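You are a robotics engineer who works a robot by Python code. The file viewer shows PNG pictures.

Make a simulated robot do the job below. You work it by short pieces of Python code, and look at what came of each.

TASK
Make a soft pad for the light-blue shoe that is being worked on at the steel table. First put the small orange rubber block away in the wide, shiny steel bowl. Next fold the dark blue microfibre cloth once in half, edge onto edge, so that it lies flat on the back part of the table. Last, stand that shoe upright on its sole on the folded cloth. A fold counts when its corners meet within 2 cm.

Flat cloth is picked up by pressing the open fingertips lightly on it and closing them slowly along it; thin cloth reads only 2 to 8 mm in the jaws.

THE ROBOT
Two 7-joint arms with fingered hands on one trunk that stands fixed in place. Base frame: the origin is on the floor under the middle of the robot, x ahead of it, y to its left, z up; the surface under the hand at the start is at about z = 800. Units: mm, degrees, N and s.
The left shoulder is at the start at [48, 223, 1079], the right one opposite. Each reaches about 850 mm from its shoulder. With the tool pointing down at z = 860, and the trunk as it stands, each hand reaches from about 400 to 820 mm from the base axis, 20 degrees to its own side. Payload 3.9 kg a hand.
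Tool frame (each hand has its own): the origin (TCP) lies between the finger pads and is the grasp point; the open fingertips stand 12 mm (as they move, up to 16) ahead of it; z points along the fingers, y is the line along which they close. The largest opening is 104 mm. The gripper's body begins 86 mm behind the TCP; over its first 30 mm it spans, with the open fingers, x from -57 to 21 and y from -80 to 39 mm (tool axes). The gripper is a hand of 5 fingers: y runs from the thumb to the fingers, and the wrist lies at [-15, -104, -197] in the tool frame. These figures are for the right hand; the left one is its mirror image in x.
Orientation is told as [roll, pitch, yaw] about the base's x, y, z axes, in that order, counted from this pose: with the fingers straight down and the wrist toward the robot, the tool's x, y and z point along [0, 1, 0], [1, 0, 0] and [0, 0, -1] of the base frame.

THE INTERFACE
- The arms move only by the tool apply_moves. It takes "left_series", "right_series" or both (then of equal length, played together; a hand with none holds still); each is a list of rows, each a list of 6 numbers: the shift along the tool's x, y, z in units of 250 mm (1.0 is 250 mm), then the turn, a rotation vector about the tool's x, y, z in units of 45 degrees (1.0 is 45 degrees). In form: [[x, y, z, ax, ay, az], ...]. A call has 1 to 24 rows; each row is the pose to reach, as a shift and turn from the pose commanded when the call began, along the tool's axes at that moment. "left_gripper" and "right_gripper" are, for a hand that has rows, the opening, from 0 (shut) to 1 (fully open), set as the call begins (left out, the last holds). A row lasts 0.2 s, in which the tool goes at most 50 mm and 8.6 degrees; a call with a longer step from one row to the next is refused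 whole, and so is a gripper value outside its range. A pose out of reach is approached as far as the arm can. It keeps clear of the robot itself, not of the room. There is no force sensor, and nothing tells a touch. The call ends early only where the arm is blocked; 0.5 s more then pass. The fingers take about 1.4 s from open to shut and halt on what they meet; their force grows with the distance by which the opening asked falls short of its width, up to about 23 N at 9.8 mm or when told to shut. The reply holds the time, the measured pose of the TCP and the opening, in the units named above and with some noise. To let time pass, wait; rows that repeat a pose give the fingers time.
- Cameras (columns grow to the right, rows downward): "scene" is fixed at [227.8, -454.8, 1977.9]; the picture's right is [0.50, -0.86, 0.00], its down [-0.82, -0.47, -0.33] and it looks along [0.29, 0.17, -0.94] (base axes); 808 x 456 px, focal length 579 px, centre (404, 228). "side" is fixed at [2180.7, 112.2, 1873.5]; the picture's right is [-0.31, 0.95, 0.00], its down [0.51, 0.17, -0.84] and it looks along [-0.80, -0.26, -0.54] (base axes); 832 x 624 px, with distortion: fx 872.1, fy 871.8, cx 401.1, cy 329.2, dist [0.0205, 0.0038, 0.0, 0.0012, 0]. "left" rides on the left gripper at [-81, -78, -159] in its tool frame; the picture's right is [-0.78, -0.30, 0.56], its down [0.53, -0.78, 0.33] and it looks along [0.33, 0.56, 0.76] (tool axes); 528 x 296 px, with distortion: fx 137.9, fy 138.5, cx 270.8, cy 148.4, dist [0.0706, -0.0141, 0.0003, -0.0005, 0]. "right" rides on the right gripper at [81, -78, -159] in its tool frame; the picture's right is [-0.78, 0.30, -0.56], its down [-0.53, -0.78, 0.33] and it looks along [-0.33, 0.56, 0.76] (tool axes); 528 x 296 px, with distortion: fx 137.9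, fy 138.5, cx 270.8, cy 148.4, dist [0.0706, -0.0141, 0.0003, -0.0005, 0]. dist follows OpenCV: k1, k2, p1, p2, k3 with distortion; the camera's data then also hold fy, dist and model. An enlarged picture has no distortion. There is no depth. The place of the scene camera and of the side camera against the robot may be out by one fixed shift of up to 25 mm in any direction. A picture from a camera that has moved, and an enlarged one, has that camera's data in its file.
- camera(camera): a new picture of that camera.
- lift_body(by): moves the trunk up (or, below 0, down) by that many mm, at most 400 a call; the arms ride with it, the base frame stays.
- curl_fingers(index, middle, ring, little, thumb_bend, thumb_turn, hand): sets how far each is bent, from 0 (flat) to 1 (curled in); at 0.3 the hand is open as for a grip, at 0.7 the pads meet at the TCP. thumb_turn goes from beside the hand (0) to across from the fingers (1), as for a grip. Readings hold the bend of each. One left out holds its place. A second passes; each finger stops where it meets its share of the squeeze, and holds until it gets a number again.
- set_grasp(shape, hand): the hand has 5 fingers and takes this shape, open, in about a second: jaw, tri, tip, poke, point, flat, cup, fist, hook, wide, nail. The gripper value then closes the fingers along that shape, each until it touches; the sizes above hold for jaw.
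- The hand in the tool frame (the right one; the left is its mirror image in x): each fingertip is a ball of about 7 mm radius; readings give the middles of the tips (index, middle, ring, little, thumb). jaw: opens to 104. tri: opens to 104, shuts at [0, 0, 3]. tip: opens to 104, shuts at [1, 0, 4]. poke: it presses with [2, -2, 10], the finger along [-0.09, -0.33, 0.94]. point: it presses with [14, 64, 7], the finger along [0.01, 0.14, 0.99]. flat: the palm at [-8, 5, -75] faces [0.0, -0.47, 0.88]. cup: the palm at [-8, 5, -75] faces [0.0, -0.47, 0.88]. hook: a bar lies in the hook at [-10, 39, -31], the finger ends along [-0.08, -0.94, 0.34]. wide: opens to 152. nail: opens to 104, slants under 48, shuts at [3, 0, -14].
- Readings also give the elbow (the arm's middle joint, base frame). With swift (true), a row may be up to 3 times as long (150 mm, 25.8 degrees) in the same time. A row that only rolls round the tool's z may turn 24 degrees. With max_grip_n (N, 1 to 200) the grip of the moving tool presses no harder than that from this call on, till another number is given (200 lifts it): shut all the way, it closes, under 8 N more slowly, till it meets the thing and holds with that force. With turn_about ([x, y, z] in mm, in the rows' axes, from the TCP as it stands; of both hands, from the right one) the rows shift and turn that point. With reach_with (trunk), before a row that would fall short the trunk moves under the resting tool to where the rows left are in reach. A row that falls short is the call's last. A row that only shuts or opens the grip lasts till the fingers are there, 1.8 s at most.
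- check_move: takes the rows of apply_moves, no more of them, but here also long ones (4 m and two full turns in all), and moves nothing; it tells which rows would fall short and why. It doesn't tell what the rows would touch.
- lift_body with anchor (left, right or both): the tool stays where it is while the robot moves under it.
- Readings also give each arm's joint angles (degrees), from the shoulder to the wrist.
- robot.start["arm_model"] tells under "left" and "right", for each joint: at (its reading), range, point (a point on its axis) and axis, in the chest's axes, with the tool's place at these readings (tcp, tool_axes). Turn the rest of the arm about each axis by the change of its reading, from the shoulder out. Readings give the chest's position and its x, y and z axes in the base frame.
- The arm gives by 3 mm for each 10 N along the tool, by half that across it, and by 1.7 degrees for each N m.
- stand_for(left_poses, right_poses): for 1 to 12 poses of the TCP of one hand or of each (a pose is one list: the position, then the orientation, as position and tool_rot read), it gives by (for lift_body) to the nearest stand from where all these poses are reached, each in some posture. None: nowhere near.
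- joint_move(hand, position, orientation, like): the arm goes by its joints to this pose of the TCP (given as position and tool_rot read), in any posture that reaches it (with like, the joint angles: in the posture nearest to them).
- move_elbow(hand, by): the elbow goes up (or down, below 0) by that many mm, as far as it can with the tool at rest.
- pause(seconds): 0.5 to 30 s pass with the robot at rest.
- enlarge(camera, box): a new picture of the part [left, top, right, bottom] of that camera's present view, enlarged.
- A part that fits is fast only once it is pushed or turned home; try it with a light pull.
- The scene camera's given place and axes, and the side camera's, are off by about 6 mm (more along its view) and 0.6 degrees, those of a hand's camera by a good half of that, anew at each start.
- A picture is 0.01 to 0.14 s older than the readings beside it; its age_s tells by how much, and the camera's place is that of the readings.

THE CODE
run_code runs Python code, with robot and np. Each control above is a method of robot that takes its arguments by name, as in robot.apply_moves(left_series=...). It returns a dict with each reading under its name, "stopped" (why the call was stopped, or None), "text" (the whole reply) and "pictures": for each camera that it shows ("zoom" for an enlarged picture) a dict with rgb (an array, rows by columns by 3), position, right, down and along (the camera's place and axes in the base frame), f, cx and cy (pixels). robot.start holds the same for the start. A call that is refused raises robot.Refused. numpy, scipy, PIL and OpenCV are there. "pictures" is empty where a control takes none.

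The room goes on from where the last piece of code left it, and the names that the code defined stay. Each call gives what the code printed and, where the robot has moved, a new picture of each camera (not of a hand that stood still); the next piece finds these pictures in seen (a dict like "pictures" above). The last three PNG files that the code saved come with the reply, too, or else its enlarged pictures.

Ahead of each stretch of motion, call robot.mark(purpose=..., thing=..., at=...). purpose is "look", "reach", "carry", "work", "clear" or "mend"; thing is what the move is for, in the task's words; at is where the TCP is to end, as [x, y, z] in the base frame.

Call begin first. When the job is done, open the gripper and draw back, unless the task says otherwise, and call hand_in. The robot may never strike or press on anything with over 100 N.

Request:
begin()

```text
The code runs in /workdir/runs/start0.
time: 0.0
left_position: [494.6, -96.8, 1037.8]
left_tool_rot: [0.1, 0.0, -0.1]
left_gripper_width: 103.8
left_shape: jaw
left_bend: [0.3, 0.3, 0.3, 0.3, 0.3, 0.97]
left_fingertips: [[-5.7, 58.3, 3.2], [10.7, 59.8, 4.6], [28.1, 59.4, -0.3], [43.1, 56.6, -19.0], [0.0, -59.4, 2.1]]
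left_joint angles: [120.8, 2.9, -88.2, 87.7, 76.2, -90.4, 84.5]
left_elbow: [347.0, 220.7, 1204.6]
right_position: [263.3, -402.4, 1110.1]
right_tool_rot: [0.0, 0.0, 0.0]
right_gripper_width: 103.6
right_shape: jaw
right_bend: [0.3, 0.3, 0.3, 0.3, 0.3, 0.97]
right_fingertips: [[6.6, 57.9, 3.8], [-11.3, 59.7, 4.0], [-28.0, 59.0, -0.1], [-43.2, 57.3, -19.2], [0.3, -59.1, 1.4]]
right_joint angles: [85.9, 108.4, -26.0, 127.1, 111.1, -94.8, 27.5]
right_elbow: [-42.9, -536.2, 1115.6]
trunk travel left (down, up): [-200.0, 191.0]
chest position: [10.4, -2.4, 1083.1]
chest axes: [[0.9913, 0.0003, -0.1317], [0.0, 1.0, 0.0023], [0.1317, -0.0023, 0.9913]]
at 0 s; pictures: scene, right, left, side
```

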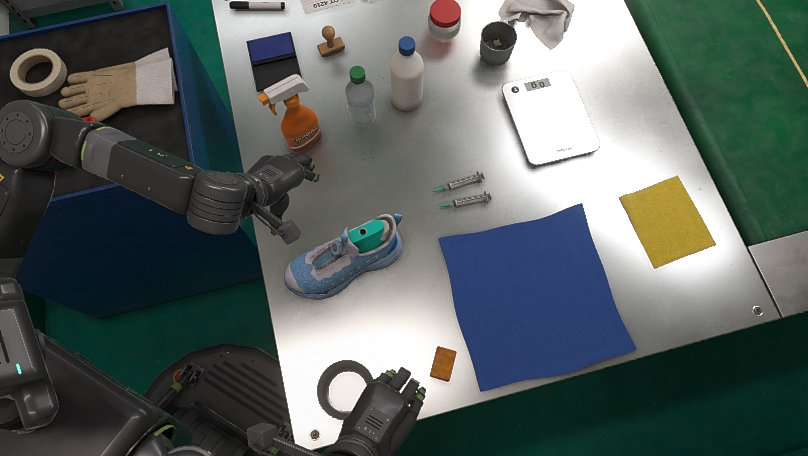

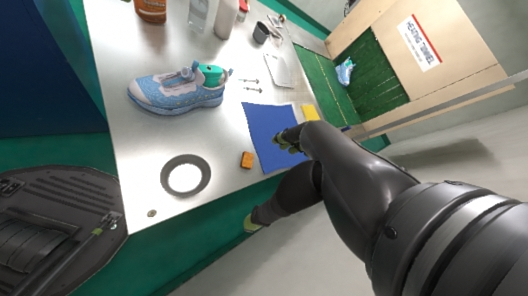

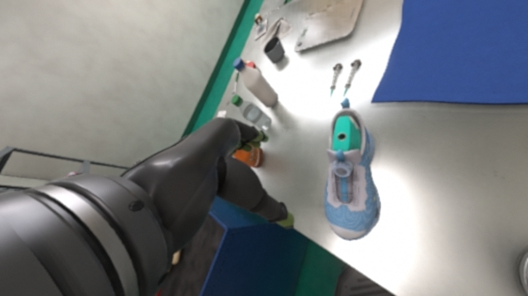

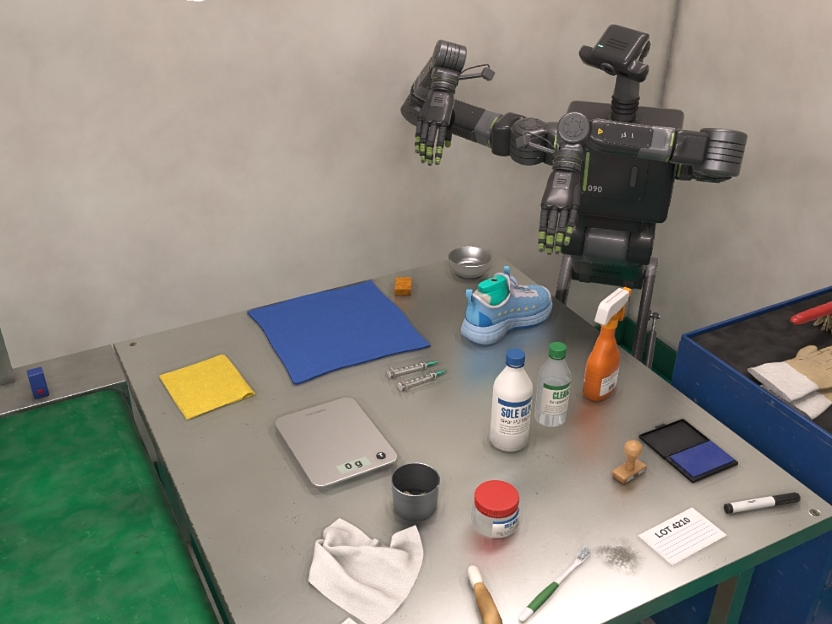

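```python
import numpy as np, cv2
from PIL import Image
st=robot.start
print([k for k in st.keys()])
for k,p in st['pictures'].items():
    print(k,{a:(b if a!='rgb' else b.shape) for a,b in p.items()})
print(st['arm_model'])
print(st['text'][:3000])
z1=robot.enlarge(camera='scene',box=[260,170,660,440])
print({a:(b if a!='rgb' else b.shape) for a,b in z1['pictures']['zoom'].items()})
z2=robot.enlarge(camera='side',box=[230,220,590,420])
print({a:(b if a!='rgb' else b.shape) for a,b in z2['pictures']['zoom'].items()})
```

```text
['stopped', 'text', 'time', 'left_position', 'left_tool_rot', 'left_gripper_width', 'left_shape', 'left_bend', 'left_fingertips', 'left_joint angles', 'left_elbow', 'right_position', 'right_tool_rot', 'right_gripper_width', 'right_shape', 'right_bend', 'right_fingertips', 'right_joint angles', 'right_elbow', 'trunk travel left (down, up)', 'chest position', 'chest axes', 'pictures', 'arm_model']
scene {'position': array([ 227.8, -454.8, 1977.9]), 'right': array([ 0.5032, -0.8642,  0.    ]), 'down': array([-0.8154, -0.4747, -0.3314]), 'along': array([ 0.2864,  0.1667, -0.9435]), 'f': 578.6, 'cx': 404.0, 'cy': 228.0, 'age_s': 0.019, 'rgb': (456, 808, 3)}
right {'position': array([ 183.9, -321.1, 1266.5]), 'right': array([ 0.2967, -0.7752,  0.5578]), 'down': array([-0.7753, -0.5366, -0.3333]), 'along': array([ 0.5576, -0.3336, -0.7601]), 'f': 137.9, 'cx': 270.8, 'cy': 148.4, 'fy': 138.5, 'dist': array([ 0.0706, -0.0141,  0.0003, -0.0005,  0.    ]), 'model': 'radial', 'age_s': 0.046, 'rgb': (296, 528, 3)}
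left {'position': array([ 415.1, -177.7, 1196.2]), 'right': array([-0.2963, -0.7767, -0.5558]), 'down': array([-0.7772,  0.5343, -0.3324]), 'along': array([ 0.5552,  0.3336, -0.7619]), 'f': 137.9, 'cx': 270.8, 'cy': 148.4, 'fy': 138.5, 'dist': array([ 0.0706, -0.0141,  0.0003, -0.0005,  0.    ]), 'model': 'radial', 'age_s': 0.042, 'rgb': (296, 528, 3)}
side {'position': array([2180.7,  112.2, 1873.5]), 'right': array([-0.3055,  0.9522,  0.    ]), 'down': array([ 0.5142,  0.165 , -0.8416]), 'along': array([-0.8014, -0.2571, -0.54  ]), 'f': 872.1, 'cx': 401.1, 'cy': 329.2, 'fy': 871.8, 'dist': array([0.0205, 0.0038, 0.    , 0.0012, 0.    ]), 'model': 'radial', 'age_s': 0.02, 'rgb': (624, 832, 3)}
{'left': {'at': [120.75, 2.94, -88.25, 87.69, 76.21, -90.39, 84.53], 'range': [[-66.0, 170.0], [-23.0, 147.0], [-147.0, 147.0], [2.0, 144.0], [-164.0, 164.0], [-115.0, 115.0], [-172.0, 172.0]], 'point': [[39.6, 156.0, 0.2], [39.6, 225.5, 0.1], [123.9, 230.7, 50.3], [321.3, 222.7, 168.5], [344.5, 128.2, 186.0], [357.3, -76.4, 201.5], [395.9, -76.6, 162.3]], 'axis': [[-0.0003, -1.0, 0.0023], [-0.5117, 0.0021, 0.8592], [-0.8581, -0.0522, -0.5109], [0.5128, -0.0327, -0.8579], [-0.0627, 0.9952, -0.0754], [-0.7093, -0.0976, -0.6981], [-0.7017, 0.0029, 0.7125]], 'slides': [False, False, False, False, False, False, False], 'tcp': [486.8, -92.1, 19.8], 'tool_axes': [[0.0004, 1.0, -0.0036], [0.9913, 0.0, 0.1316], [0.1316, -0.0036, -0.9913]]}, 'right': {'at': [85.94, 108.44, -25.97, 127.08, 111.08, -94.77, 27.5], 'range': [[-66.0, 170.0], [-23.0, 147.0], [-147.0, 147.0], [2.0, 144.0], [-164.0, 164.0], [-115.0, 115.0], [-172.0, 172.0]], 'point': [[39.5, -151.0, 0.9], [39.5, -220.6, 1.1], [8.4, -313.8, 3.5], [-54.4, -534.0, 26.4], [1.6, -506.0, 102.9], [119.1, -410.8, 242.2], [157.7, -411.0, 203.0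]], 'axis': [[-0.0003, -1.0, 0.0023], [-0.0704, -0.0023, -0.9975], [-0.3158, -0.9485, 0.0245], [-0.8198, 0.2857, 0.4963], [0.5715, 0.4629, 0.6776], [0.3285, -0.8857, 0.328], [0.7018, -0.0035, -0.7124]], 'slides': [False, False, False, False, False, False, False], 'tcp': [248.6, -396.7, 60.4], 'tool_axes': [[0.0006, 1.0, -0.0044], [0.9913, 0.0, 0.1318], [0.1318, -0.0044, -0.9913]]}}
time: 0.0
left_position: [494.6, -96.8, 1037.8]
left_tool_rot: [0.1, 0.0, -0.1]
left_gripper_width: 103.8
left_shape: jaw
left_bend: [0.3, 0.3, 0.3, 0.3, 0.3, 0.97]
left_fingertips: [[-5.7, 58.3, 3.2], [10.7, 59.8, 4.6], [28.1, 59.4, -0.3], [43.1, 56.6, -19.0], [0.0, -59.4, 2.1]]
left_joint angles: [120.8, 2.9, -88.2, 87.7, 76.2, -90.4, 84.5]
left_elbow: [347.0, 220.7, 1204.6]
right_position: [263.3, -402.4, 1110.1]
right_tool_rot: [0.0, 0.0, 0.0]
right_gripper_width: 103.6
right_shape: jaw
right_bend: [0.3, 0.3, 0.3, 0.3, 0.3, 0.97]
right_fingertips: [[6.6, 57.9, 3.8], [-11.3, 59.7, 4.0], [-28.0, 59.0, -0.1], [-43.2, 57.3, -19.2], [0.3, -59.1, 1.4]]
right_joint angles: [85.9, 108.4, -26.0, 127.1, 111.1, -94.8, 27.5]
right_elbow: [-42.9, -536.2, 1115.6]
trunk travel left (down, up): [-200.0, 191.0]
chest position: [10.4, -2.4, 1083.1]
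chest axes: [[0.9913, 0.0003, -0.1317], [0.0, 1.0, 0.0023], [0.1317, -0.0023, 0.9913]]
{'position': array([ 227.8, -454.8, 1977.9]), 'right': array([ 0.5032, -0.8642,  0.    ]), 'down': array([-0.8154, -0.4747, -0.3314]), 'along': array([ 0.2864,  0.1667, -0.9435]), 'f': 977.1, 'cx': 309.4, 'cy': 98.0, 'age_s': 0.019, 'rgb': (456, 808, 3)}
{'position': array([2180.7,  112.2, 1873.5]), 'right': array([-0.3055,  0.9522,  0.    ]), 'down': array([ 0.5142,  0.165 , -0.8416]), 'along': array([-0.8014, -0.2571, -0.54  ]), 'f': 2017.4, 'cx': 395.7, 'cy': 334.9, 'age_s': 0.02, 'rgb': (627, 832, 3)}
at 0 s; pictures: 002_zoom.png, 003_zoom.png
```

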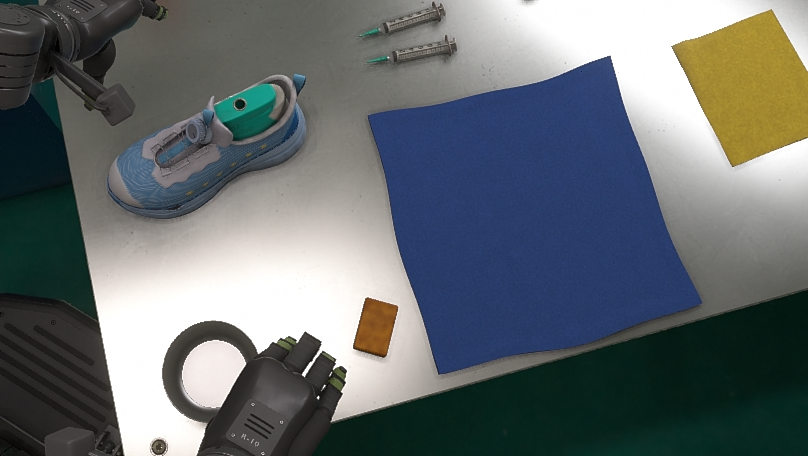

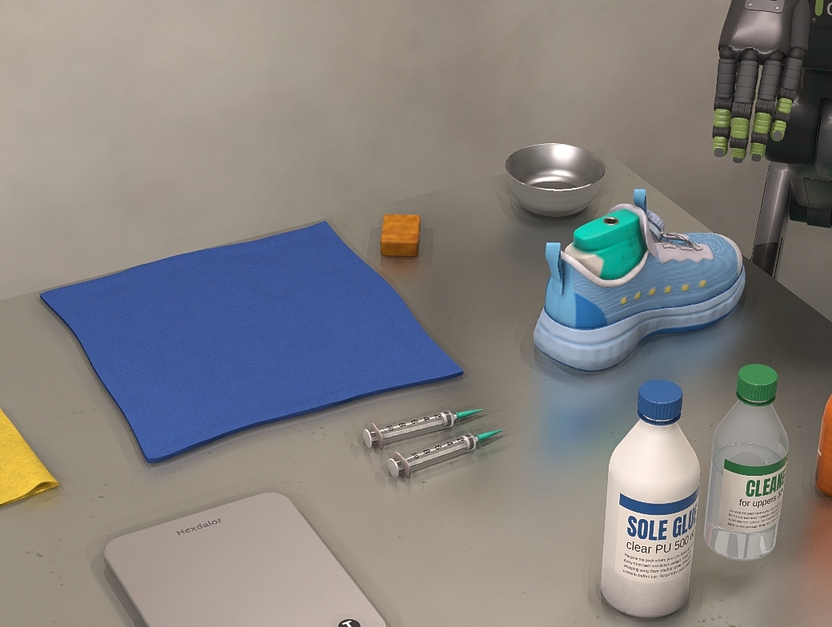

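```python
from scipy.spatial.transform import Rotation as Rot
def ray(p,u,v):
    if 'dist' in p:
        K=np.array([[p['f'],0,p['cx']],[0,p.get('fy',p['f']),p['cy']],[0,0,1.]])
        x,y=cv2.undistortPointsIter(np.array([[[u,v]]],float),K,np.array(p['dist'],float),None,None,(cv2.TERM_CRITERIA_COUNT|cv2.TERM_CRITERIA_EPS,100,1e-9))[0,0]
    else:
        x=(u-p['cx'])/p['f'];y=(v-p['cy'])/p['f']
    d=np.array(p['right'])*x+np.array(p['down'])*y+np.array(p['along'])
    return np.array(p['position'],float),d/np.linalg.norm(d)
def onz(p,u,v,z):
    o,d=ray(p,u,v);return o+d*(z-o[2])/d[2]
def proj(p,X):
    X=np.atleast_2d(np.array(X,float))-p['position']
    c=np.stack([X@p['right'],X@p['down'],X@p['along']],1)
    K=np.array([[p['f'],0,p['cx']],[0,p.get('fy',p['f']),p['cy']],[0,0,1.]])
    return cv2.projectPoints(c,np.zeros(3),np.zeros(3),K,np.array(p.get('dist',np.zeros(5)),float))[0][:,0]
def tri(*obs):
    A=np.zeros((3,3));b=np.zeros(3);R=[]
    for p,u,v in obs:
        o,d=ray(p,u,v);M=np.eye(3)-np.outer(d,d);A+=M;b+=M@o;R.append((o,M))
    X=np.linalg.solve(A,b)
    return X,[float(np.linalg.norm(M@(X-o))) for o,M in R]
np.set_printoptions(precision=1,suppress=True)
S=z1['pictures']['zoom'];D=z2['pictures']['zoom']
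P0=st['pictures']
cl={'nearL':((369,115),(463,373)),'farL':((611,56),(148,460)),'farR':((702,302),(40,294)),'nearR':((439,374),(325,221))}
for k,(a,b) in cl.items():
    print(k,tri((S,*a),(D,*b)),onz(S,*a,800),onz(D,*b,800))
print('last hole',tri((S,240,104),(D,611,221)))
print('bolt',tri((P0['scene'],757,311),(P0['side'],132,344)))
print('bolt',tri((P0['scene'],314,435),(P0['side'],507,270)))
for cam,box in [('scene',[270,200,420,310]),('side',[450,255,570,355]),('scene',[400,330,480,390]),]:
    r=robot.enlarge(camera=cam,box=box);globals()['zz_%s_%d'%(cam,box[0])]=r['pictures']['zoom']
```

```text
nearL (array([ 609. , -322.6,  784.1]), [0.7659481410131433, 0.7659481410132162]) [ 603.7 -323.6  800. ] [ 632.2 -316.9  800. ]
farL (array([ 838.2, -556. ,  787.4]), [0.9230255521634462, 0.9230255521635422]) [ 832.1 -555.8  800. ] [ 853.7 -547.3  800. ]
farR (array([ 602.1, -782.2,  784.7]), [2.145445955646874, 2.1454459556470606]) [ 598.1 -780.1  800. ] [ 624.7 -767.1  800. ]
nearR (array([ 369.2, -549.7,  785.2]), [0.58042304707448, 0.5804230470743098]) [ 367.3 -547.9  800. ] [ 393.9 -541.3  800. ]
last hole (array([ 503.9, -205.1,  917.6]), [2.8572846819449342, 2.8572846819450226])
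bolt (array([ 802.5, -970.7,  780.4]), [1.903606074725213, 1.9036060747251766])
bolt (array([ 122.7, -274.4,  728.4]), [26.536943115122696, 26.536943115122547])
at 0 s; pictures: 004_zoom.png, 005_zoom.png, 006_zoom.png
```

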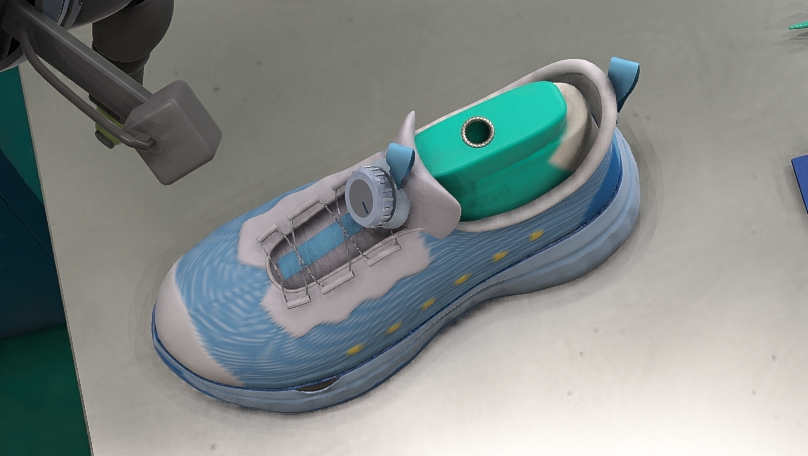

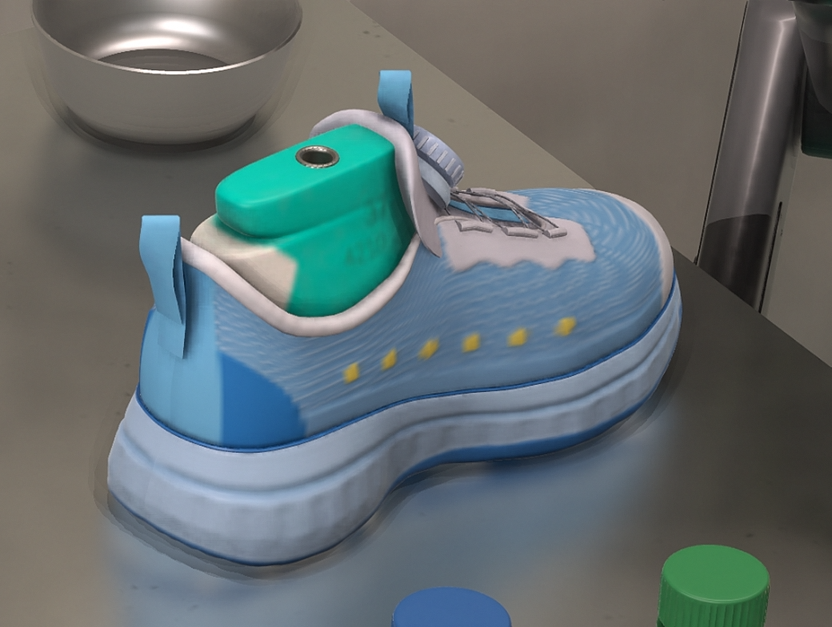

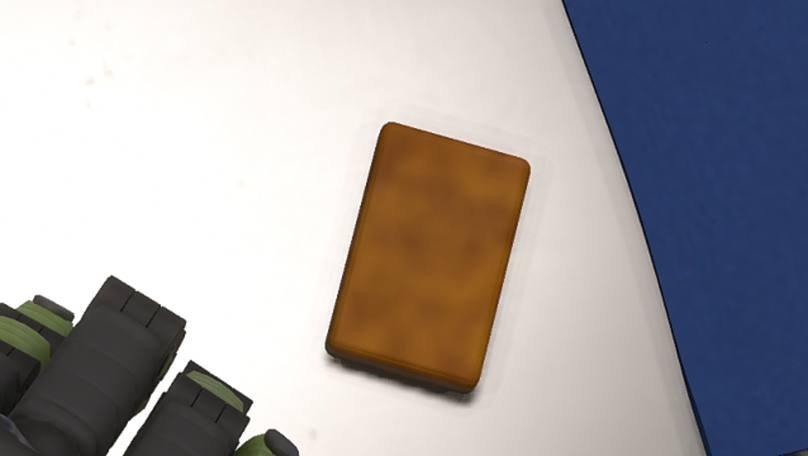

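```python
def tool_R(rot):
    R0=np.array([[0,1,0],[1,0,0],[0,0,-1.]]).T
    return Rot.from_euler('xyz',rot,degrees=True).as_matrix()@R0
def tips(r,h):
    R=tool_R(r[h+'_tool_rot']);return np.array(r[h+'_position'])+np.array(r[h+'_fingertips'])@R.T
for h in ['left','right']:
    T=tips(st,h);print(h,T);print(proj(P0['scene'],T));print(proj(P0['side'],T))
ZR=robot.enlarge(camera='right',box=[110,40,330,225])['pictures']['zoom']
ZL=robot.enlarge(camera='left',box=[290,20,528,260])['pictures']['zoom']
ZF=robot.enlarge(camera='side',box=[395,110,595,270])['pictures']['zoom']
for z in (ZR,ZL,ZF): print({a:(b if a!='rgb' else b.shape) for a,b in z.items()})
for h in ['left','right']:
    print(proj(ZF,tips(st,h)))
```

```text
left [[ 552.9 -102.6 1034.6]
 [ 554.4  -86.2 1033.2]
 [ 554.   -68.8 1038.1]
 [ 551.3  -53.8 1056.9]
 [ 435.2  -96.7 1035.7]]
[[325.8 161.5]
 [318.7 157.1]
 [310.2 151.6]
 [300.6 144.2]
 [286.3 212.6]]
[[542.1 249.1]
 [549.8 251.1]
 [558.5 250.1]
 [566.9 242.4]
 [554.4 225.2]]
right [[ 321.2 -395.8 1106.3]
 [ 323.  -413.7 1106.1]
 [ 322.3 -430.4 1110.2]
 [ 320.6 -445.6 1129.3]
 [ 204.2 -402.1 1108.7]]
[[401.3 352.4]
 [412.4 357.5]
 [422.  363.4]
 [431.1 368.5]
 [363.6 426.7]]
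[[437.3 160.1]
 [429.7 159.6]
 [423.  157. ]
 [417.1 148.3]
 [447.9 141.7]]
{'position': array([ 183.9, -321.1, 1266.5]), 'right': array([ 0.3, -0.8,  0.6]), 'down': array([-0.8, -0.5, -0.3]), 'along': array([ 0.6, -0.3, -0.8]), 'f': 229.7, 'cx': 340.8, 'cy': 172.5, 'age_s': 0.046, 'rgb': (296, 528, 3)}
{'position': array([ 415.1, -177.7, 1196.2]), 'right': array([-0.3, -0.8, -0.6]), 'down': array([-0.8,  0.5, -0.3]), 'along': array([ 0.6,  0.3, -0.8]), 'f': 178.3, 'cx': 161.3, 'cy': 157.8, 'age_s': 0.042, 'rgb': (296, 528, 3)}
{'position': array([2180.7,  112.2, 1873.5]), 'right': array([-0.3,  1. ,  0. ]), 'down': array([ 0.5,  0.2, -0.8]), 'along': array([-0.8, -0.3, -0.5]), 'f': 3422.2, 'cx': 48.3, 'cy': 859.1, 'age_s': 0.02, 'rgb': (627, 832, 3)}
[[601.  544.9]
 [631.1 552.9]
 [665.  548.9]
 [697.9 518.7]
 [648.9 451.5]]
[[190.2 196.1]
 [160.4 194. ]
 [133.9 183.8]
 [110.7 149.5]
 [231.7 123.7]]
at 0 s; pictures: 007_zoom.png, 008_zoom.png, 009_zoom.png
```

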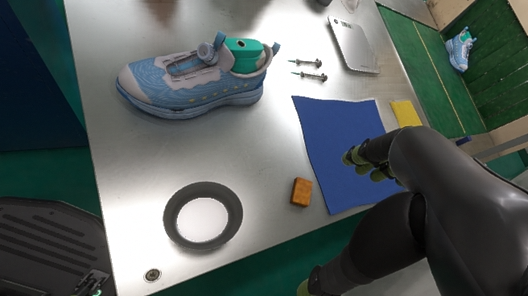

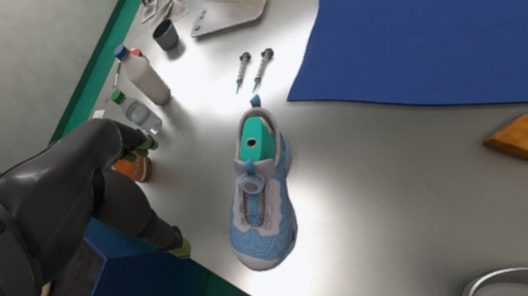

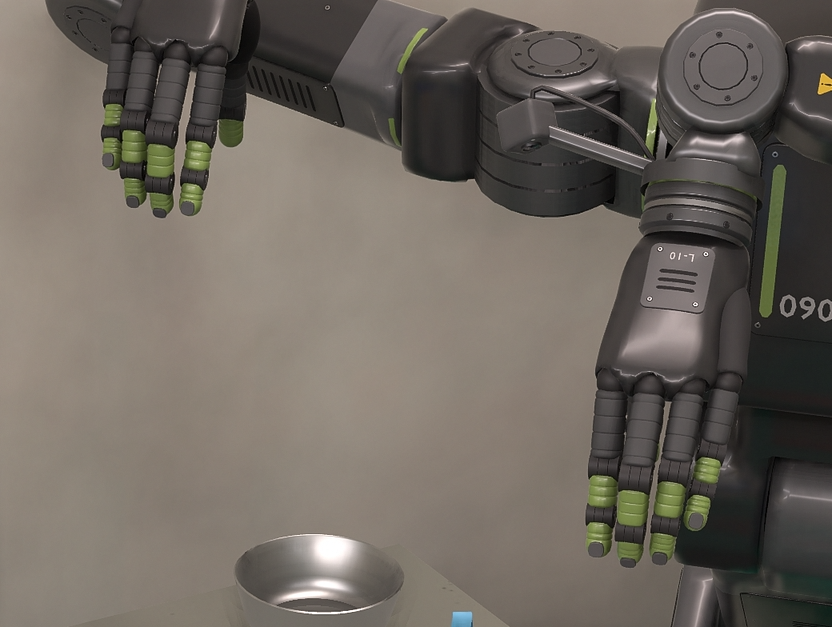

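```python
print('nearL hands',tri((ZR,292,96),(ZL,287,100)))
print('nearL R+side',tri((ZR,292,96),(D,463,373)))
print('nearL L+side',tri((ZL,287,100),(D,463,373)))
print('nearL R,L,side',tri((ZR,292,96),(ZL,287,100),(D,463,373)))
print('nearR R+side',tri((ZR,331,214),(D,325,221)))
print('hole hands',tri((ZR,241,45),(ZL,251,143)))
print('hole all',tri((ZR,241,45),(ZL,251,143),(D,611,221)))
print('bolt',tri((ZR,152,274),(P0['scene'],314,435)))
for z in (785,790,795,800):
    print(z,'nearL',onz(ZR,292,96,z),onz(ZL,287,100,z),onz(S,369,115,z),onz(D,463,373,z))
    print(z,'nearR',onz(ZR,331,214,z),onz(S,439,374,z),onz(D,325,221,z))
    print(z,'bolt',onz(ZR,152,274,z),onz(S,158,446,z))
a=robot.enlarge(camera='scene',box=[350,350,450,420])['pictures']['zoom']
ZS2=a
print(proj(a,tips(st,'right')))
b=robot.enlarge(camera='right',box=[225,90,295,185])['pictures']['zoom']
ZR2=b
c=robot.enlarge(camera='side',box=[380,235,510,310])['pictures']['zoom']
ZD2=c
```

```text
nearL hands (array([ 631.5, -317.1,  813.4]), [2.895715262002866, 2.895715262002983])
nearL R+side (array([ 637.7, -315.3,  803.8]), [0.10717145459472088, 0.10717145459469284])
nearL L+side (array([ 638. , -318.6,  805.2]), [3.536348425108536, 3.536348425108602])
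nearL R,L,side (array([ 637.5, -317.5,  805.1]), [2.3951314601745044, 4.700121346503485, 2.437440323814612])
nearR R+side (array([ 404.5, -537.5,  806.4]), [0.17228352231310817, 0.17228352231316457])
hole hands (array([ 533.4, -201.4,  936.6]), [2.9677785845306826, 2.9677785845305658])
hole all (array([ 534.8, -201.5,  934.7]), [3.2852524674685832, 2.774854414223176, 0.6382416769896061])
bolt (array([ 162.6, -317.7,  961. ]), [18.72724495261136, 18.727244952611347])
785 nearL [ 656.1 -315.   785. ] [ 650.3 -329.9  785. ] [ 608.4 -321.9  785. ] [ 610.5 -322.9  785. ]
785 nearR [ 414.8 -547.8  785. ] [ 369.1 -549.1  785. ] [ 368.9 -550.4  785. ]
785 bolt [ 173.7 -297.7  785. ] [ 135.7 -307.   785. ]
790 nearL [ 651.2 -315.   790. ] [ 647.4 -328.1  790. ] [ 606.9 -322.5  790. ] [ 617.7 -320.9  790. ]
790 nearR [ 412.4 -545.5  790. ] [ 368.5 -548.7  790. ] [ 377.2 -547.3  790. ]
790 bolt [ 173.8 -297.9  790. ] [ 136.1 -307.6  790. ]
795 nearL [ 646.3 -315.1  795. ] [ 644.6 -326.2  795. ] [ 605.3 -323.1  795. ] [ 625.  -318.9  795. ]
795 nearR [ 410.  -543.1  795. ] [ 367.9 -548.3  795. ] [ 385.6 -544.3  795. ]
795 bolt [ 173.9 -298.2  795. ] [ 136.4 -308.2  795. ]
800 nearL [ 641.4 -315.1  800. ] [ 641.7 -324.4  800. ] [ 603.7 -323.6  800. ] [ 632.2 -316.9  800. ]
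800 nearR [ 407.6 -540.8  800. ] [ 367.3 -547.9  800. ] [ 393.9 -541.3  800. ]
800 bolt [ 174.  -298.4  800. ] [ 136.8 -308.8  800. ]
[[412.6  15.7]
 [484.6  49.1]
 [547.5  87.5]
 [606.3 120.3]
 [166.9 499.4]]
at 0 s; pictures: 010_zoom.png, 011_zoom.png, 012_zoom.png
```

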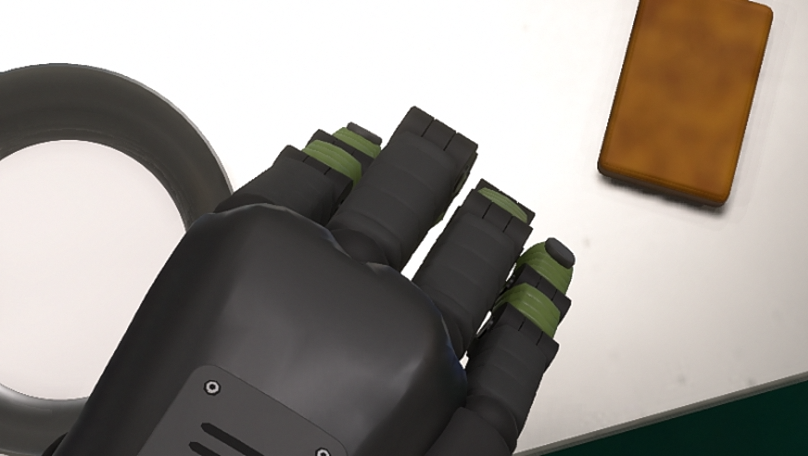

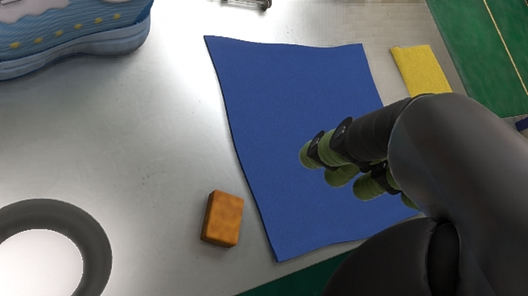

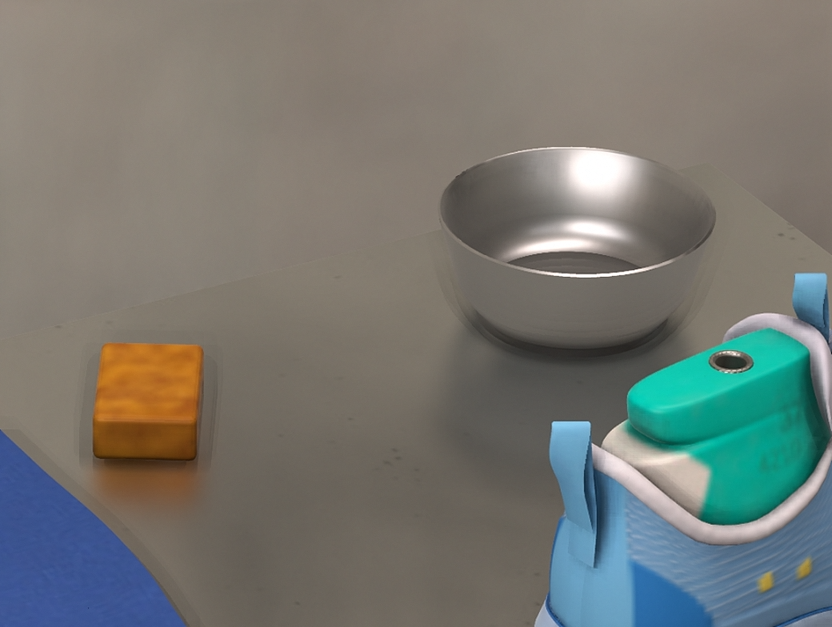

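```python
from scipy.optimize import least_squares
ZB=zz_scene_400; ZSH=zz_scene_270; ZDH=zz_side_450
def corr(p,c):
    q=dict(p);R=Rot.from_rotvec(np.radians(c[3:6])).as_matrix()
    q['position']=np.array(p['position'])+c[:3]
    for k in ('right','down','along'): q[k]=R@np.array(p[k])
    return q
TL=tips(st,'left');TR=tips(st,'right')
known=[('side',ZF,TL[0],(598,545)),('side',ZF,TL[1],(629,554)),('side',ZF,TL[2],(662,550)),('side',ZF,TL[3],(698,516)),
('side',ZF,TR[0],(190,203)),('side',ZF,TR[1],(161,205)),('side',ZF,TR[2],(134,195)),('side',ZF,TR[3],(111,157)),('side',ZF,TR[4],(231,133)),
('scene',ZS2,TR[0],(356,146)),('scene',ZS2,TR[3],(548,264))]
pts={'nearL':[('scene',S,(369,115)),('side',D,(463,373)),('right',ZR2,(204,35.5)),('left',ZL,(287,100))],
'farL':[('scene',S,(611,56)),('side',D,(148,460)),('right',ZR2,(362,43))],
'farR':[('scene',S,(702,302)),('side',D,(40,294))],
'nearR':[('scene',S,(439,374)),('side',D,(325,221)),('right',ZR2,(278,261))],
'hole':[('scene',ZSH,(478,131)),('side',ZDH,(318,156)),('right',ZR,(241,45)),('left',ZL,(251,143))],
'b1':[('scene',ZB,(385,122)),('side',ZD2,(197,421)),('right',ZR2,(215,190))],
'b2':[('scene',ZB,(532,160)),('side',ZD2,(93,419)),('right',ZR2,(244,198))],
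'b3':[('scene',ZB,(478,386)),('side',ZD2,(103,344)),('right',ZR2,(237,245))],
'b4':[('scene',ZB,(326,346)),('side',ZD2,(204,346))],
'bolt':[('scene',S,(158,446)),('right',ZR,(152,274))],
'bolt2':[('scene',P0['scene'],(757.5,311)),('side',P0['side'],(132,344))],
}
names=list(pts);cams=['scene','side','right','left']
X0=np.array([tri(*[(p,*uv) for c,p,uv in pts[n]])[0] for n in names]);X0[names.index('bolt')]=[174,-298,800]
def unpack(x):
    sh=x[:3];C={c:x[3+6*i:9+6*i].copy() for i,c in enumerate(cams)}
    C['scene'][:3]+=sh;C['side'][:3]+=sh
    return C,x[27:].reshape(-1,3)
def res(x):
    C,X=unpack(x);r=[]
    r+=list(x[:3]/15)
    for i,c in enumerate(cams):
        s=1 if i<2 else 0.55
        r+=list(x[3+6*i:6+6*i]/(4*s))+list(x[6+6*i:9+6*i]/(0.4*s))
    for c,p,Xk,uv in known:
        r+=list((proj(corr(p,C[c]),Xk)[0]-uv)/(p['f']*2.0/np.linalg.norm(Xk-p['position'])))
    for n,Xn in zip(names,X):
        for c,p,uv in pts[n]:
            sg=max(1.0,p['f']*1.0/np.linalg.norm(Xn-p['position']))
            r+=list((proj(corr(p,C[c]),Xn)[0]-uv)/sg)
    zs=[X[names.index(n)][2] for n in ('nearL','farL','farR','nearR')]
    r+=[(z-np.mean(zs))/1.0 for z in zs]
    r+=[(X[names.index(n)][2]-np.mean(zs)+2)/1.5 for n in ('bolt','bolt2')]
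    return np.array(r)
sol=least_squares(res,np.r_[np.zeros(27),X0.ravel()])
C,X=unpack(sol.x)
np.set_printoptions(precision=2,suppress=True)
print(sol.cost,sol.x[:3]);print(C)
cov=np.linalg.inv(sol.jac.T@sol.jac);sd=np.sqrt(np.diag(cov))[27:].reshape(-1,3)
for n,x,s in zip(names,X,sd):print(n,x,s)
PT=dict(zip(names,X))
```

```text
13.583725278078003 [24.56 -0.55 -0.34]
{'scene': array([26.72, -0.79, -2.83,  0.34, -0.4 , -0.12]), 'side': array([24.15, -0.35,  2.13, -0.28,  0.25, -0.27]), 'right': array([-0.8 , -2.42,  0.94, -0.12,  0.07, -0.16]), 'left': array([-1.05,  1.34, -1.08,  0.12,  0.05,  0.08])}
nearL [ 637.81 -318.49  804.26] [1.64 1.24 1.67]
farL [ 864.09 -549.84  805.98] [2.   1.91 1.88]
farR [ 629.38 -771.81  805.71] [1.99 2.23 1.92]
nearR [ 401.04 -541.47  806.41] [1.59 1.45 1.78]
hole [ 533.82 -201.96  934.34] [1.48 1.02 1.37]
b1 [ 433.38 -426.39  817.79] [1.47 1.21 1.74]
b2 [ 444.45 -463.94  818.31] [1.48 1.27 1.76]
b3 [ 386.92 -479.04  818.16] [1.5  1.29 1.81]
b4 [ 376.31 -440.75  817.89] [1.6  1.27 1.9 ]
bolt [ 172.61 -302.62  803.52] [1.91 1.47 2.25]
bolt2 [ 827.19 -958.46  802.91] [2.88 3.29 2.21]
at 0 s; pictures: none, as the robot has not moved
```

```python
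def cs(p): return corr(p,C['scene'])
def cd(p): return corr(p,C['side'])
def cr(p): return corr(p,C['right'])
def cl_(p): return corr(p,C['left'])
print('third bolt',onz(cd(P0['side']),814,512,802))
for uv in [(115,343),(503,258),(235,620)]: print('table',onz(cd(P0['side']),*uv,802))
# bowl rim
for z in (840,845,850,855):
    rim=[onz(cd(ZD2),u,v,z) for u,v in [(440,212),(716,215),(580,147),(585,276),(480,164),(680,253),(490,259),(680,176)]]
    rim=np.array(rim)[:,:2];A=np.c_[2*rim,np.ones(len(rim))];s=np.linalg.lstsq(A,(rim**2).sum(1),rcond=None)[0]
    rim2=np.array([onz(cs(S),u,v,z) for u,v in [(162,370),(211,320),(176,335),(246,334),(176,407),(205,422)]])[:,:2];A=np.c_[2*rim2,np.ones(len(rim2))];s2=np.linalg.lstsq(A,(rim2**2).sum(1),rcond=None)[0]
    print(z,s[:2],np.sqrt(s[2]+s[0]**2+s[1]**2),s2[:2],np.sqrt(s2[2]+s2[0]**2+s2[1]**2))
for name,p in [('farmid',[747,-661,815]),('farL',[855,-550,812]),('farR',[629,-762,812]),('nearmid',[520,-430,812]),('shoe',[690,-603,900])]:
    for rot in ([0,0,-45],[0,0,45],[0,0,0],[0,-20,-45],[0,-35,-45],[0,20,-45]):
        try:
            r=robot.stand_for(right_poses=[list(p)+rot]);print(name,rot,r['text'][:200].replace('\n',' '))
        except Exception as e: print(name,rot,e)
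```

```text
third bolt [939.45 451.22 802.  ]
table [ 835.61 -997.82  802.  ]
table [ 176.08 -250.49  802.  ]
table [1444.44 -394.25  802.  ]
840 [ 263.86 -320.21] 54.506738074859754 [ 272.48 -315.24] 55.225713644731485
845 [ 273.23 -318.13] 54.243580135875916 [ 272.4  -315.86] 54.982443181029446
850 [ 282.6  -316.04] 53.98042219689389 [ 272.32 -316.48] 54.739172717328216
855 [ 291.97 -313.95] 53.717264257909086 [ 272.24 -317.1 ] 54.49590225362861
farmid [0, 0, -45] by: None
farmid [0, 0, 45] by: None
farmid [0, 0, 0] by: None
farmid [0, -20, -45] by: -200.0
farmid [0, -35, -45] by: -200.0
farmid [0, 20, -45] by: None
farL [0, 0, -45] by: None
farL [0, 0, 45] by: None
farL [0, 0, 0] by: None
farL [0, -20, -45] by: None
farL [0, -35, -45] by: -200.0
farL [0, 20, -45] by: None
farR [0, 0, -45] by: None
farR [0, 0, 45] by: None
farR [0, 0, 0] by: None
farR [0, -20, -45] by: -200.0
farR [0, -35, -45] by: -200.0
farR [0, 20, -45] by: None
nearmid [0, 0, -45] by: 0.0
nearmid [0, 0, 45] by: 0.0
nearmid [0, 0, 0] by: 0.0
nearmid [0, -20, -45] by: 0.0
nearmid [0, -35, -45] by: 0.0
nearmid [0, 20, -45] by: 0.0
shoe [0, 0, -45] by: None
shoe [0, 0, 45] by: None
shoe [0, 0, 0] by: None
shoe [0, -20, -45] by: -200.0
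shoe [0, -35, -45] by: -200.0
shoe [0, 20, -45] by: None
at 0 s; pictures: scene, side
```

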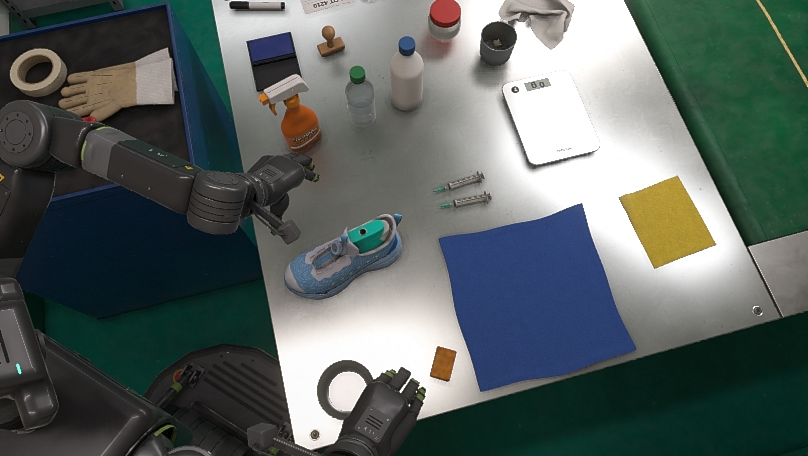

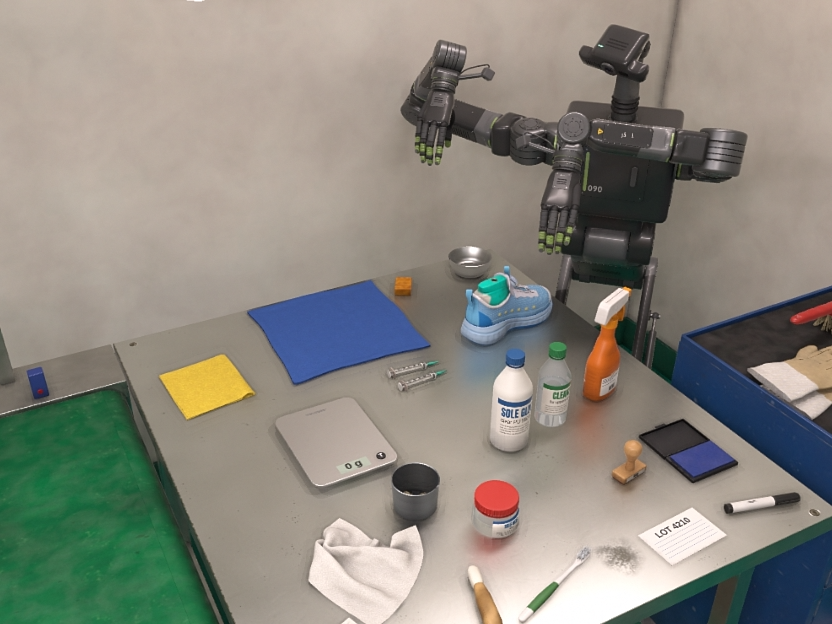

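```python
def sf(poses):
    r=robot.stand_for(right_poses=[[float(a) for a in p] for p in poses]);return r.get('by')
r=robot.stand_for(right_poses=[[747,-661,815,0,-20,-45]]);print({k:v for k,v in r.items() if k!='pictures'})
for x in range(760,900,10):
    print(x,[sf([[x,-208,z,0,0,0]]) for z in (700,812,900,1000)])
```

```text
{'stopped': None, 'text': 'by: -200.0', 'by': -200.0}
760 [-200.0, -200.0, -200.0, None]
770 [-200.0, -200.0, -200.0, None]
780 [-200.0, -200.0, -200.0, None]
790 [-200.0, -200.0, -200.0, None]
800 [-200.0, -200.0, None, None]
810 [-200.0, -200.0, None, None]
820 [-200.0, -200.0, None, None]
830 [-200.0, None, None, None]
840 [-200.0, None, None, None]
850 [-200.0, None, None, None]
860 [None, None, None, None]
870 [None, None, None, None]
880 [None, None, None, None]
890 [None, None, None, None]
at 0 s; pictures: scene, side
```

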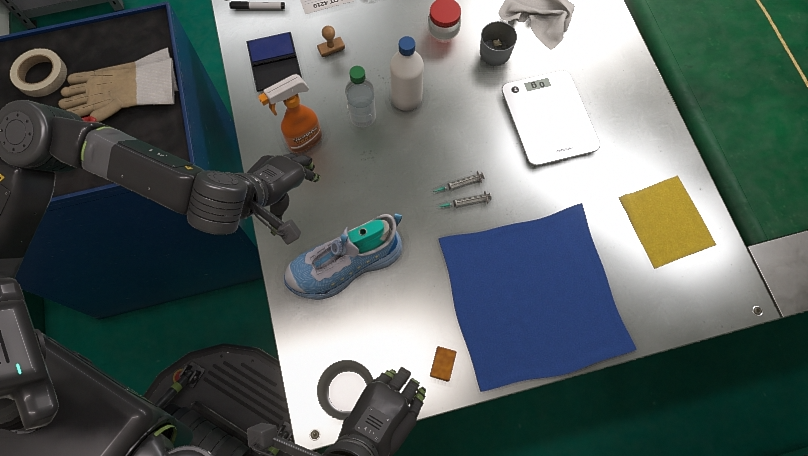

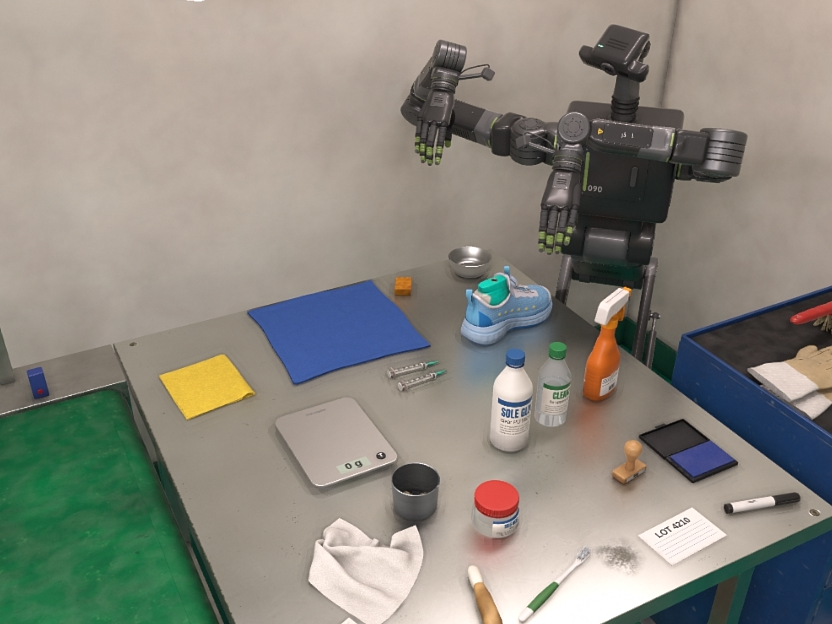

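```python
R00=np.array([[0,1,0],[1,0,0],[0,0,-1.]]).T
cmd={h:(np.array(st[h+'_position'],float),tool_R(st[h+'_tool_rot'])) for h in ('left','right')}
def asR(r): return np.array(r) if np.ndim(r)==2 else tool_R(r)
def rpy(R): return Rot.from_matrix(R@R00.T).as_euler('xyz',degrees=True)
def row(h,p,r):
    p0,R0=cmd[h];R=asR(r)
    return [float(a) for a in np.r_[R0.T@(np.array(p,float)-p0)/250,np.degrees(Rot.from_matrix(R0.T@R).as_rotvec())/45]]
def chk(poses,h='right'):
    r=robot.check_move(**{h+'_series':[row(h,p,r) for p,r in poses]});return r['text']
for p,r in [([760,-208,812],[0,0,0]),([780,-208,812],[0,0,0]),([747,-661,815],[0,-35,-45]),([747,-661,815],[0,-50,-45]),([751,-434,812],[0,0,-45]),([751,-434,812],[0,-10,-35]),([629,-762,812],[0,-35,-45]),([575,-601,890],[0,0,45]),([500,-190,890],[0,0,63])]:
    print(p,r,chk([(p,r)]));print()
```

```text
[760, -208, 812] [0, 0, 0] every row is in reach
right fingertips at the last pose, as now bent (base frame): [[818.0, -200.0, 808.0], [819.0, -217.0, 807.0], [819.0, -234.0, 811.0], [817.0, -249.0, 830.0], [701.0, -206.0, 809.0]]

[780, -208, 812] [0, 0, 0] every row is in reach
right fingertips at the last pose, as now bent (base frame): [[838.0, -200.0, 808.0], [839.0, -217.0, 807.0], [839.0, -234.0, 811.0], [837.0, -249.0, 830.0], [721.0, -206.0, 809.0]]

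[747, -661, 815] [0, -35, -45] right hand would fall short: row 1 (row 1: the arm is stretched; short by 18.0 mm and 2.0 degrees; the last pose is in reach with the trunk moved by -150.0 mm; with reach_with the robot looks for a place from which the rows are in reach)
right fingertips at the last pose, as now bent (base frame): [[786.0, -690.0, 845.0], [775.0, -703.0, 845.0], [761.0, -713.0, 848.0], [742.0, -715.0, 863.0], [713.0, -626.0, 779.0]]

[747, -661, 815] [0, -50, -45] right hand would fall short: row 1 (row 1: the arm is stretched; short by 15.0 mm and 2.0 degrees; the last pose is in reach with the trunk moved by -100.0 mm; with reach_with the robot looks for a place from which the rows are in reach)
right fingertips at the last pose, as now bent (base frame): [[779.0, -683.0, 857.0], [768.0, -696.0, 857.0], [754.0, -706.0, 859.0], [732.0, -705.0, 870.0], [721.0, -634.0, 768.0]]

[751, -434, 812] [0, 0, -45] right hand would fall short: row 1 (row 1: the arm is stretched; short by 9.0 mm and 1.0 degrees; the last pose is in reach with the trunk moved by -150.0 mm; with reach_with the robot looks for a place from which the rows are in reach)
right fingertips at the last pose, as now bent (base frame): [[796.0, -469.0, 808.0], [785.0, -482.0, 807.0], [773.0, -494.0, 811.0], [761.0, -503.0, 830.0], [709.0, -391.0, 809.0]]

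[751, -434, 812] [0, -10, -35] every row is in reach
right fingertips at the last pose, as now bent (base frame): [[801.0, -461.0, 818.0], [793.0, -475.0, 817.0], [782.0, -489.0, 821.0], [769.0, -498.0, 840.0], [703.0, -399.0, 799.0]]

[629, -762, 812] [0, -35, -45] every row is in reach
right fingertips at the last pose, as now bent (base frame): [[668.0, -791.0, 842.0], [657.0, -804.0, 842.0], [643.0, -814.0, 845.0], [624.0, -816.0, 860.0], [595.0, -727.0, 776.0]]

[575, -601, 890] [0, 0, 45] right hand would fall short: row 1 (row 1: the arm is stretched; short by 21.0 mm and 2.0 degrees; the last pose is in reach with the trunk moved by -150.0 mm; with reach_with the robot looks for a place from which the rows are in reach)
right fingertips at the last pose, as now bent (base frame): [[611.0, -554.0, 886.0], [624.0, -565.0, 885.0], [636.0, -577.0, 889.0], [645.0, -589.0, 908.0], [533.0, -641.0, 887.0]]

[500, -190, 890] [0, 0, 63] every row is in reach
right fingertips at the last pose, as now bent (base frame): [[521.0, -134.0, 886.0], [536.0, -141.0, 885.0], [551.0, -149.0, 889.0], [564.0, -157.0, 908.0], [473.0, -241.0, 887.0]]
at 0 s; pictures: scene, side
```

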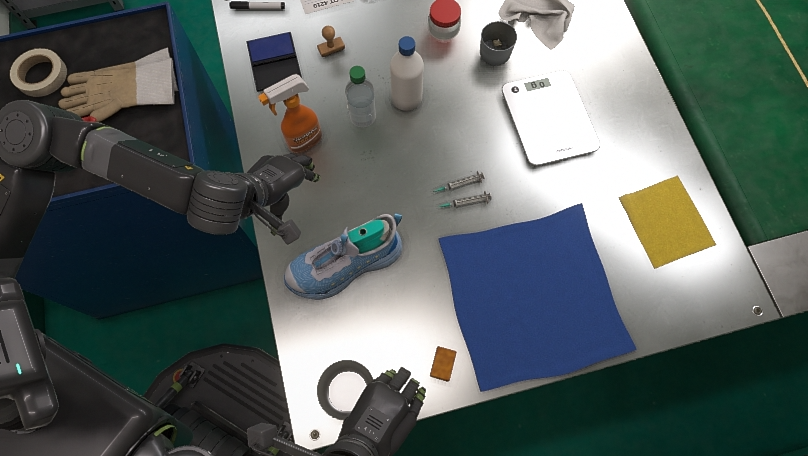

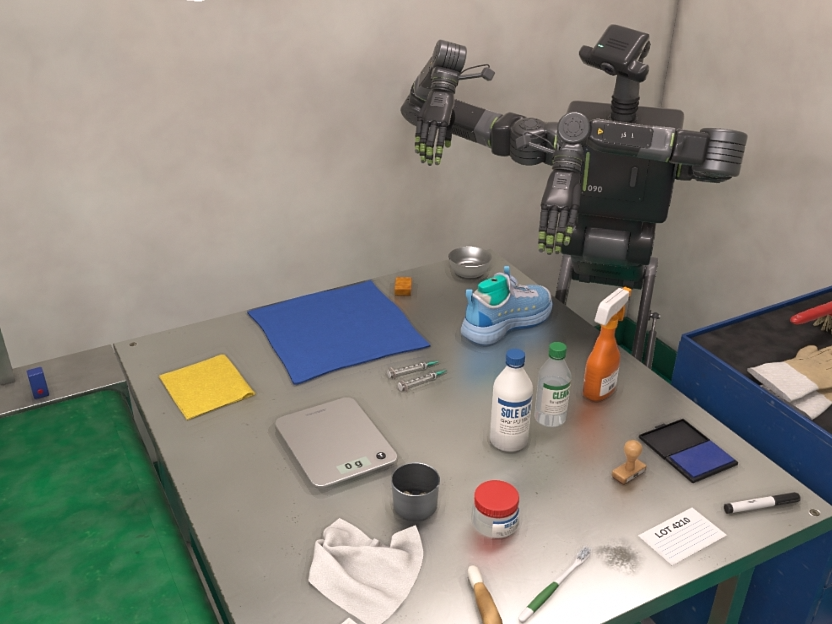

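```python
from scipy.interpolate import CubicSpline, PchipInterpolator
from scipy.spatial.transform import RotationSpline, Slerp
last=st
def path(h,wps,n=None,step=42,astep=7.5,ease=True):
    """smooth path from the commanded pose through wps [(p,rot)...]; gives a list of (p,R)"""
    P=[cmd[h][0]]+[np.array(p,float) for p,r in wps];Rs=[cmd[h][1]]+[asR(r) for p,r in wps]
    d=[max(np.linalg.norm(P[i+1]-P[i])/step,np.degrees(Rot.from_matrix(Rs[i].T@Rs[i+1]).magnitude())/astep,1e-3) for i in range(len(wps))]
    t=np.r_[0,np.cumsum(d)]
    fp=PchipInterpolator(t,np.array(P),axis=0);fr=Slerp(t,Rot.from_matrix(np.array(Rs)))
    m=n or max(2,int(np.ceil(t[-1])))
    while True:
        if ease and m>=4:
            w=np.ones(m);w[0]=0.5;w[-1]=0.35;w[-2]=0.75
        else: w=np.ones(m)
        s=np.minimum(np.cumsum(w)/w.sum()*t[-1],t[-1])
        out=[(fp(x),fr(x).as_matrix()) for x in s]
        pp=[P[0]]+[o[0] for o in out];rr=[Rs[0]]+[o[1] for o in out]
        ms=max(np.linalg.norm(pp[i+1]-pp[i]) for i in range(m));ma=max(np.degrees(Rot.from_matrix(rr[i].T@rr[i+1]).magnitude()) for i in range(m))
        if n or (ms<=min(49,step*1.17) and ma<=min(8.5,astep*1.14)): return out
        m+=1
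def show(r,hs=('right',)):
    print('t',r['time'],'stopped',r['stopped'])
    for h in hs:
        print(h,'pos',r[h+'_position'],'rot',r[h+'_tool_rot'],'w',r[h+'_gripper_width'],'| cmd',cmd[h][0],rpy(cmd[h][1]))
        print('  bend',r[h+'_bend'],'joints',r[h+'_joint angles'],'elbow',r[h+'_elbow'])
def go(right=None,left=None,verbose=True,**kw):
    global last
    a=dict(kw)
    if right is not None:a['right_series']=[row('right',p,R) for p,R in right]
    if left is not None:a['left_series']=[row('left',p,R) for p,R in left]
    r=robot.apply_moves(**a);last=r
    for h,s in (('right',right),('left',left)):
        if s is not None:
            cmd[h]=(np.array(s[-1][0],float),asR(s[-1][1]))
            if r['stopped']: cmd[h]=(np.array(r[h+'_position'],float),tool_R(r[h+'_tool_rot']))
    if verbose or r['stopped']: show(r,[h for h,s in (('right',right),('left',left)) if s is not None])
    if r['stopped']: print(r['text'])
    return r
blk=np.mean([PT[k] for k in ('b1','b2','b3','b4')],0);print(blk)
bowl=np.array([272.4,-317.])
for yaw in (104,-76):
    print(yaw,chk([([410,-453,880],[0,0,yaw]),([410,-453,816],[0,0,yaw]),([410,-453,890],[0,0,yaw]),([272,-317,890],[0,0,yaw]),([272,-317,825],[0,0,yaw])]))
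print(chk([([420,170,1160],[0,0,0])],'left'))
for n,a,b in [('spray base',(303,140),(598,395)),('spray top',(290,82),(618,292)),('syr1 tip',(439,207),(438,362)),('syr1 end',(491,197),(388,373)),('syr2 tip',(432,191),(446,371))]:
    print(n,tri((cs(P0['scene']),*a),(cd(P0['side']),*b)))
E=robot.enlarge(camera='scene',box=[430,190,600,255])['pictures']['zoom']
E2=robot.enlarge(camera='side',box=[285,335,435,395])['pictures']['zoom']
```

```text
[ 410.27 -452.53  818.04]
104 every row is in reach
right fingertips at the last pose, as now bent (base frame): [[252.0, -261.0, 821.0], [268.0, -256.0, 820.0], [285.0, -251.0, 824.0], [300.0, -250.0, 843.0], [286.0, -373.0, 822.0]]
-76 right hand would fall short: row 4, 5 (row 4: joint 4, 6 at its end (1 is at the shoulder); short by 67.0 mm and 0.0 degrees; the last pose is in reach with the trunk moved by 100.0 mm; with reach_with the robot looks for a place from which the rows are in reach)
right fingertips at the last pose, as now bent (base frame): [[292.0, -370.0, 821.0], [275.0, -375.0, 820.0], [259.0, -379.0, 824.0], [244.0, -381.0, 843.0], [257.0, -258.0, 822.0]]
every row is in reach
left fingertips at the last pose, as now bent (base frame): [[477.0, 165.0, 1157.0], [478.0, 182.0, 1156.0], [478.0, 199.0, 1160.0], [475.0, 214.0, 1179.0], [360.0, 171.0, 1158.0]]
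spray base (array([694.07,  63.99, 792.39]), [5.171058175526562, 5.171058175526615])
spray top (array([ 694.7 ,   61.11, 1033.88]), [7.974553709726231, 7.974553709726116])
syr1 tip (array([ 699.29, -283.53,  806.23]), [0.18952420687494873, 0.18952420687493404])
syr1 end (array([ 775.44, -371.54,  810.04]), [0.4246360826300404, 0.4246360826302604])
syr2 tip (array([ 725.63, -255.11,  806.22]), [3.15383248276811, 3.153832482768025])
at 0 s; pictures: scene, side, 115_zoom.png, 116_zoom.png
```

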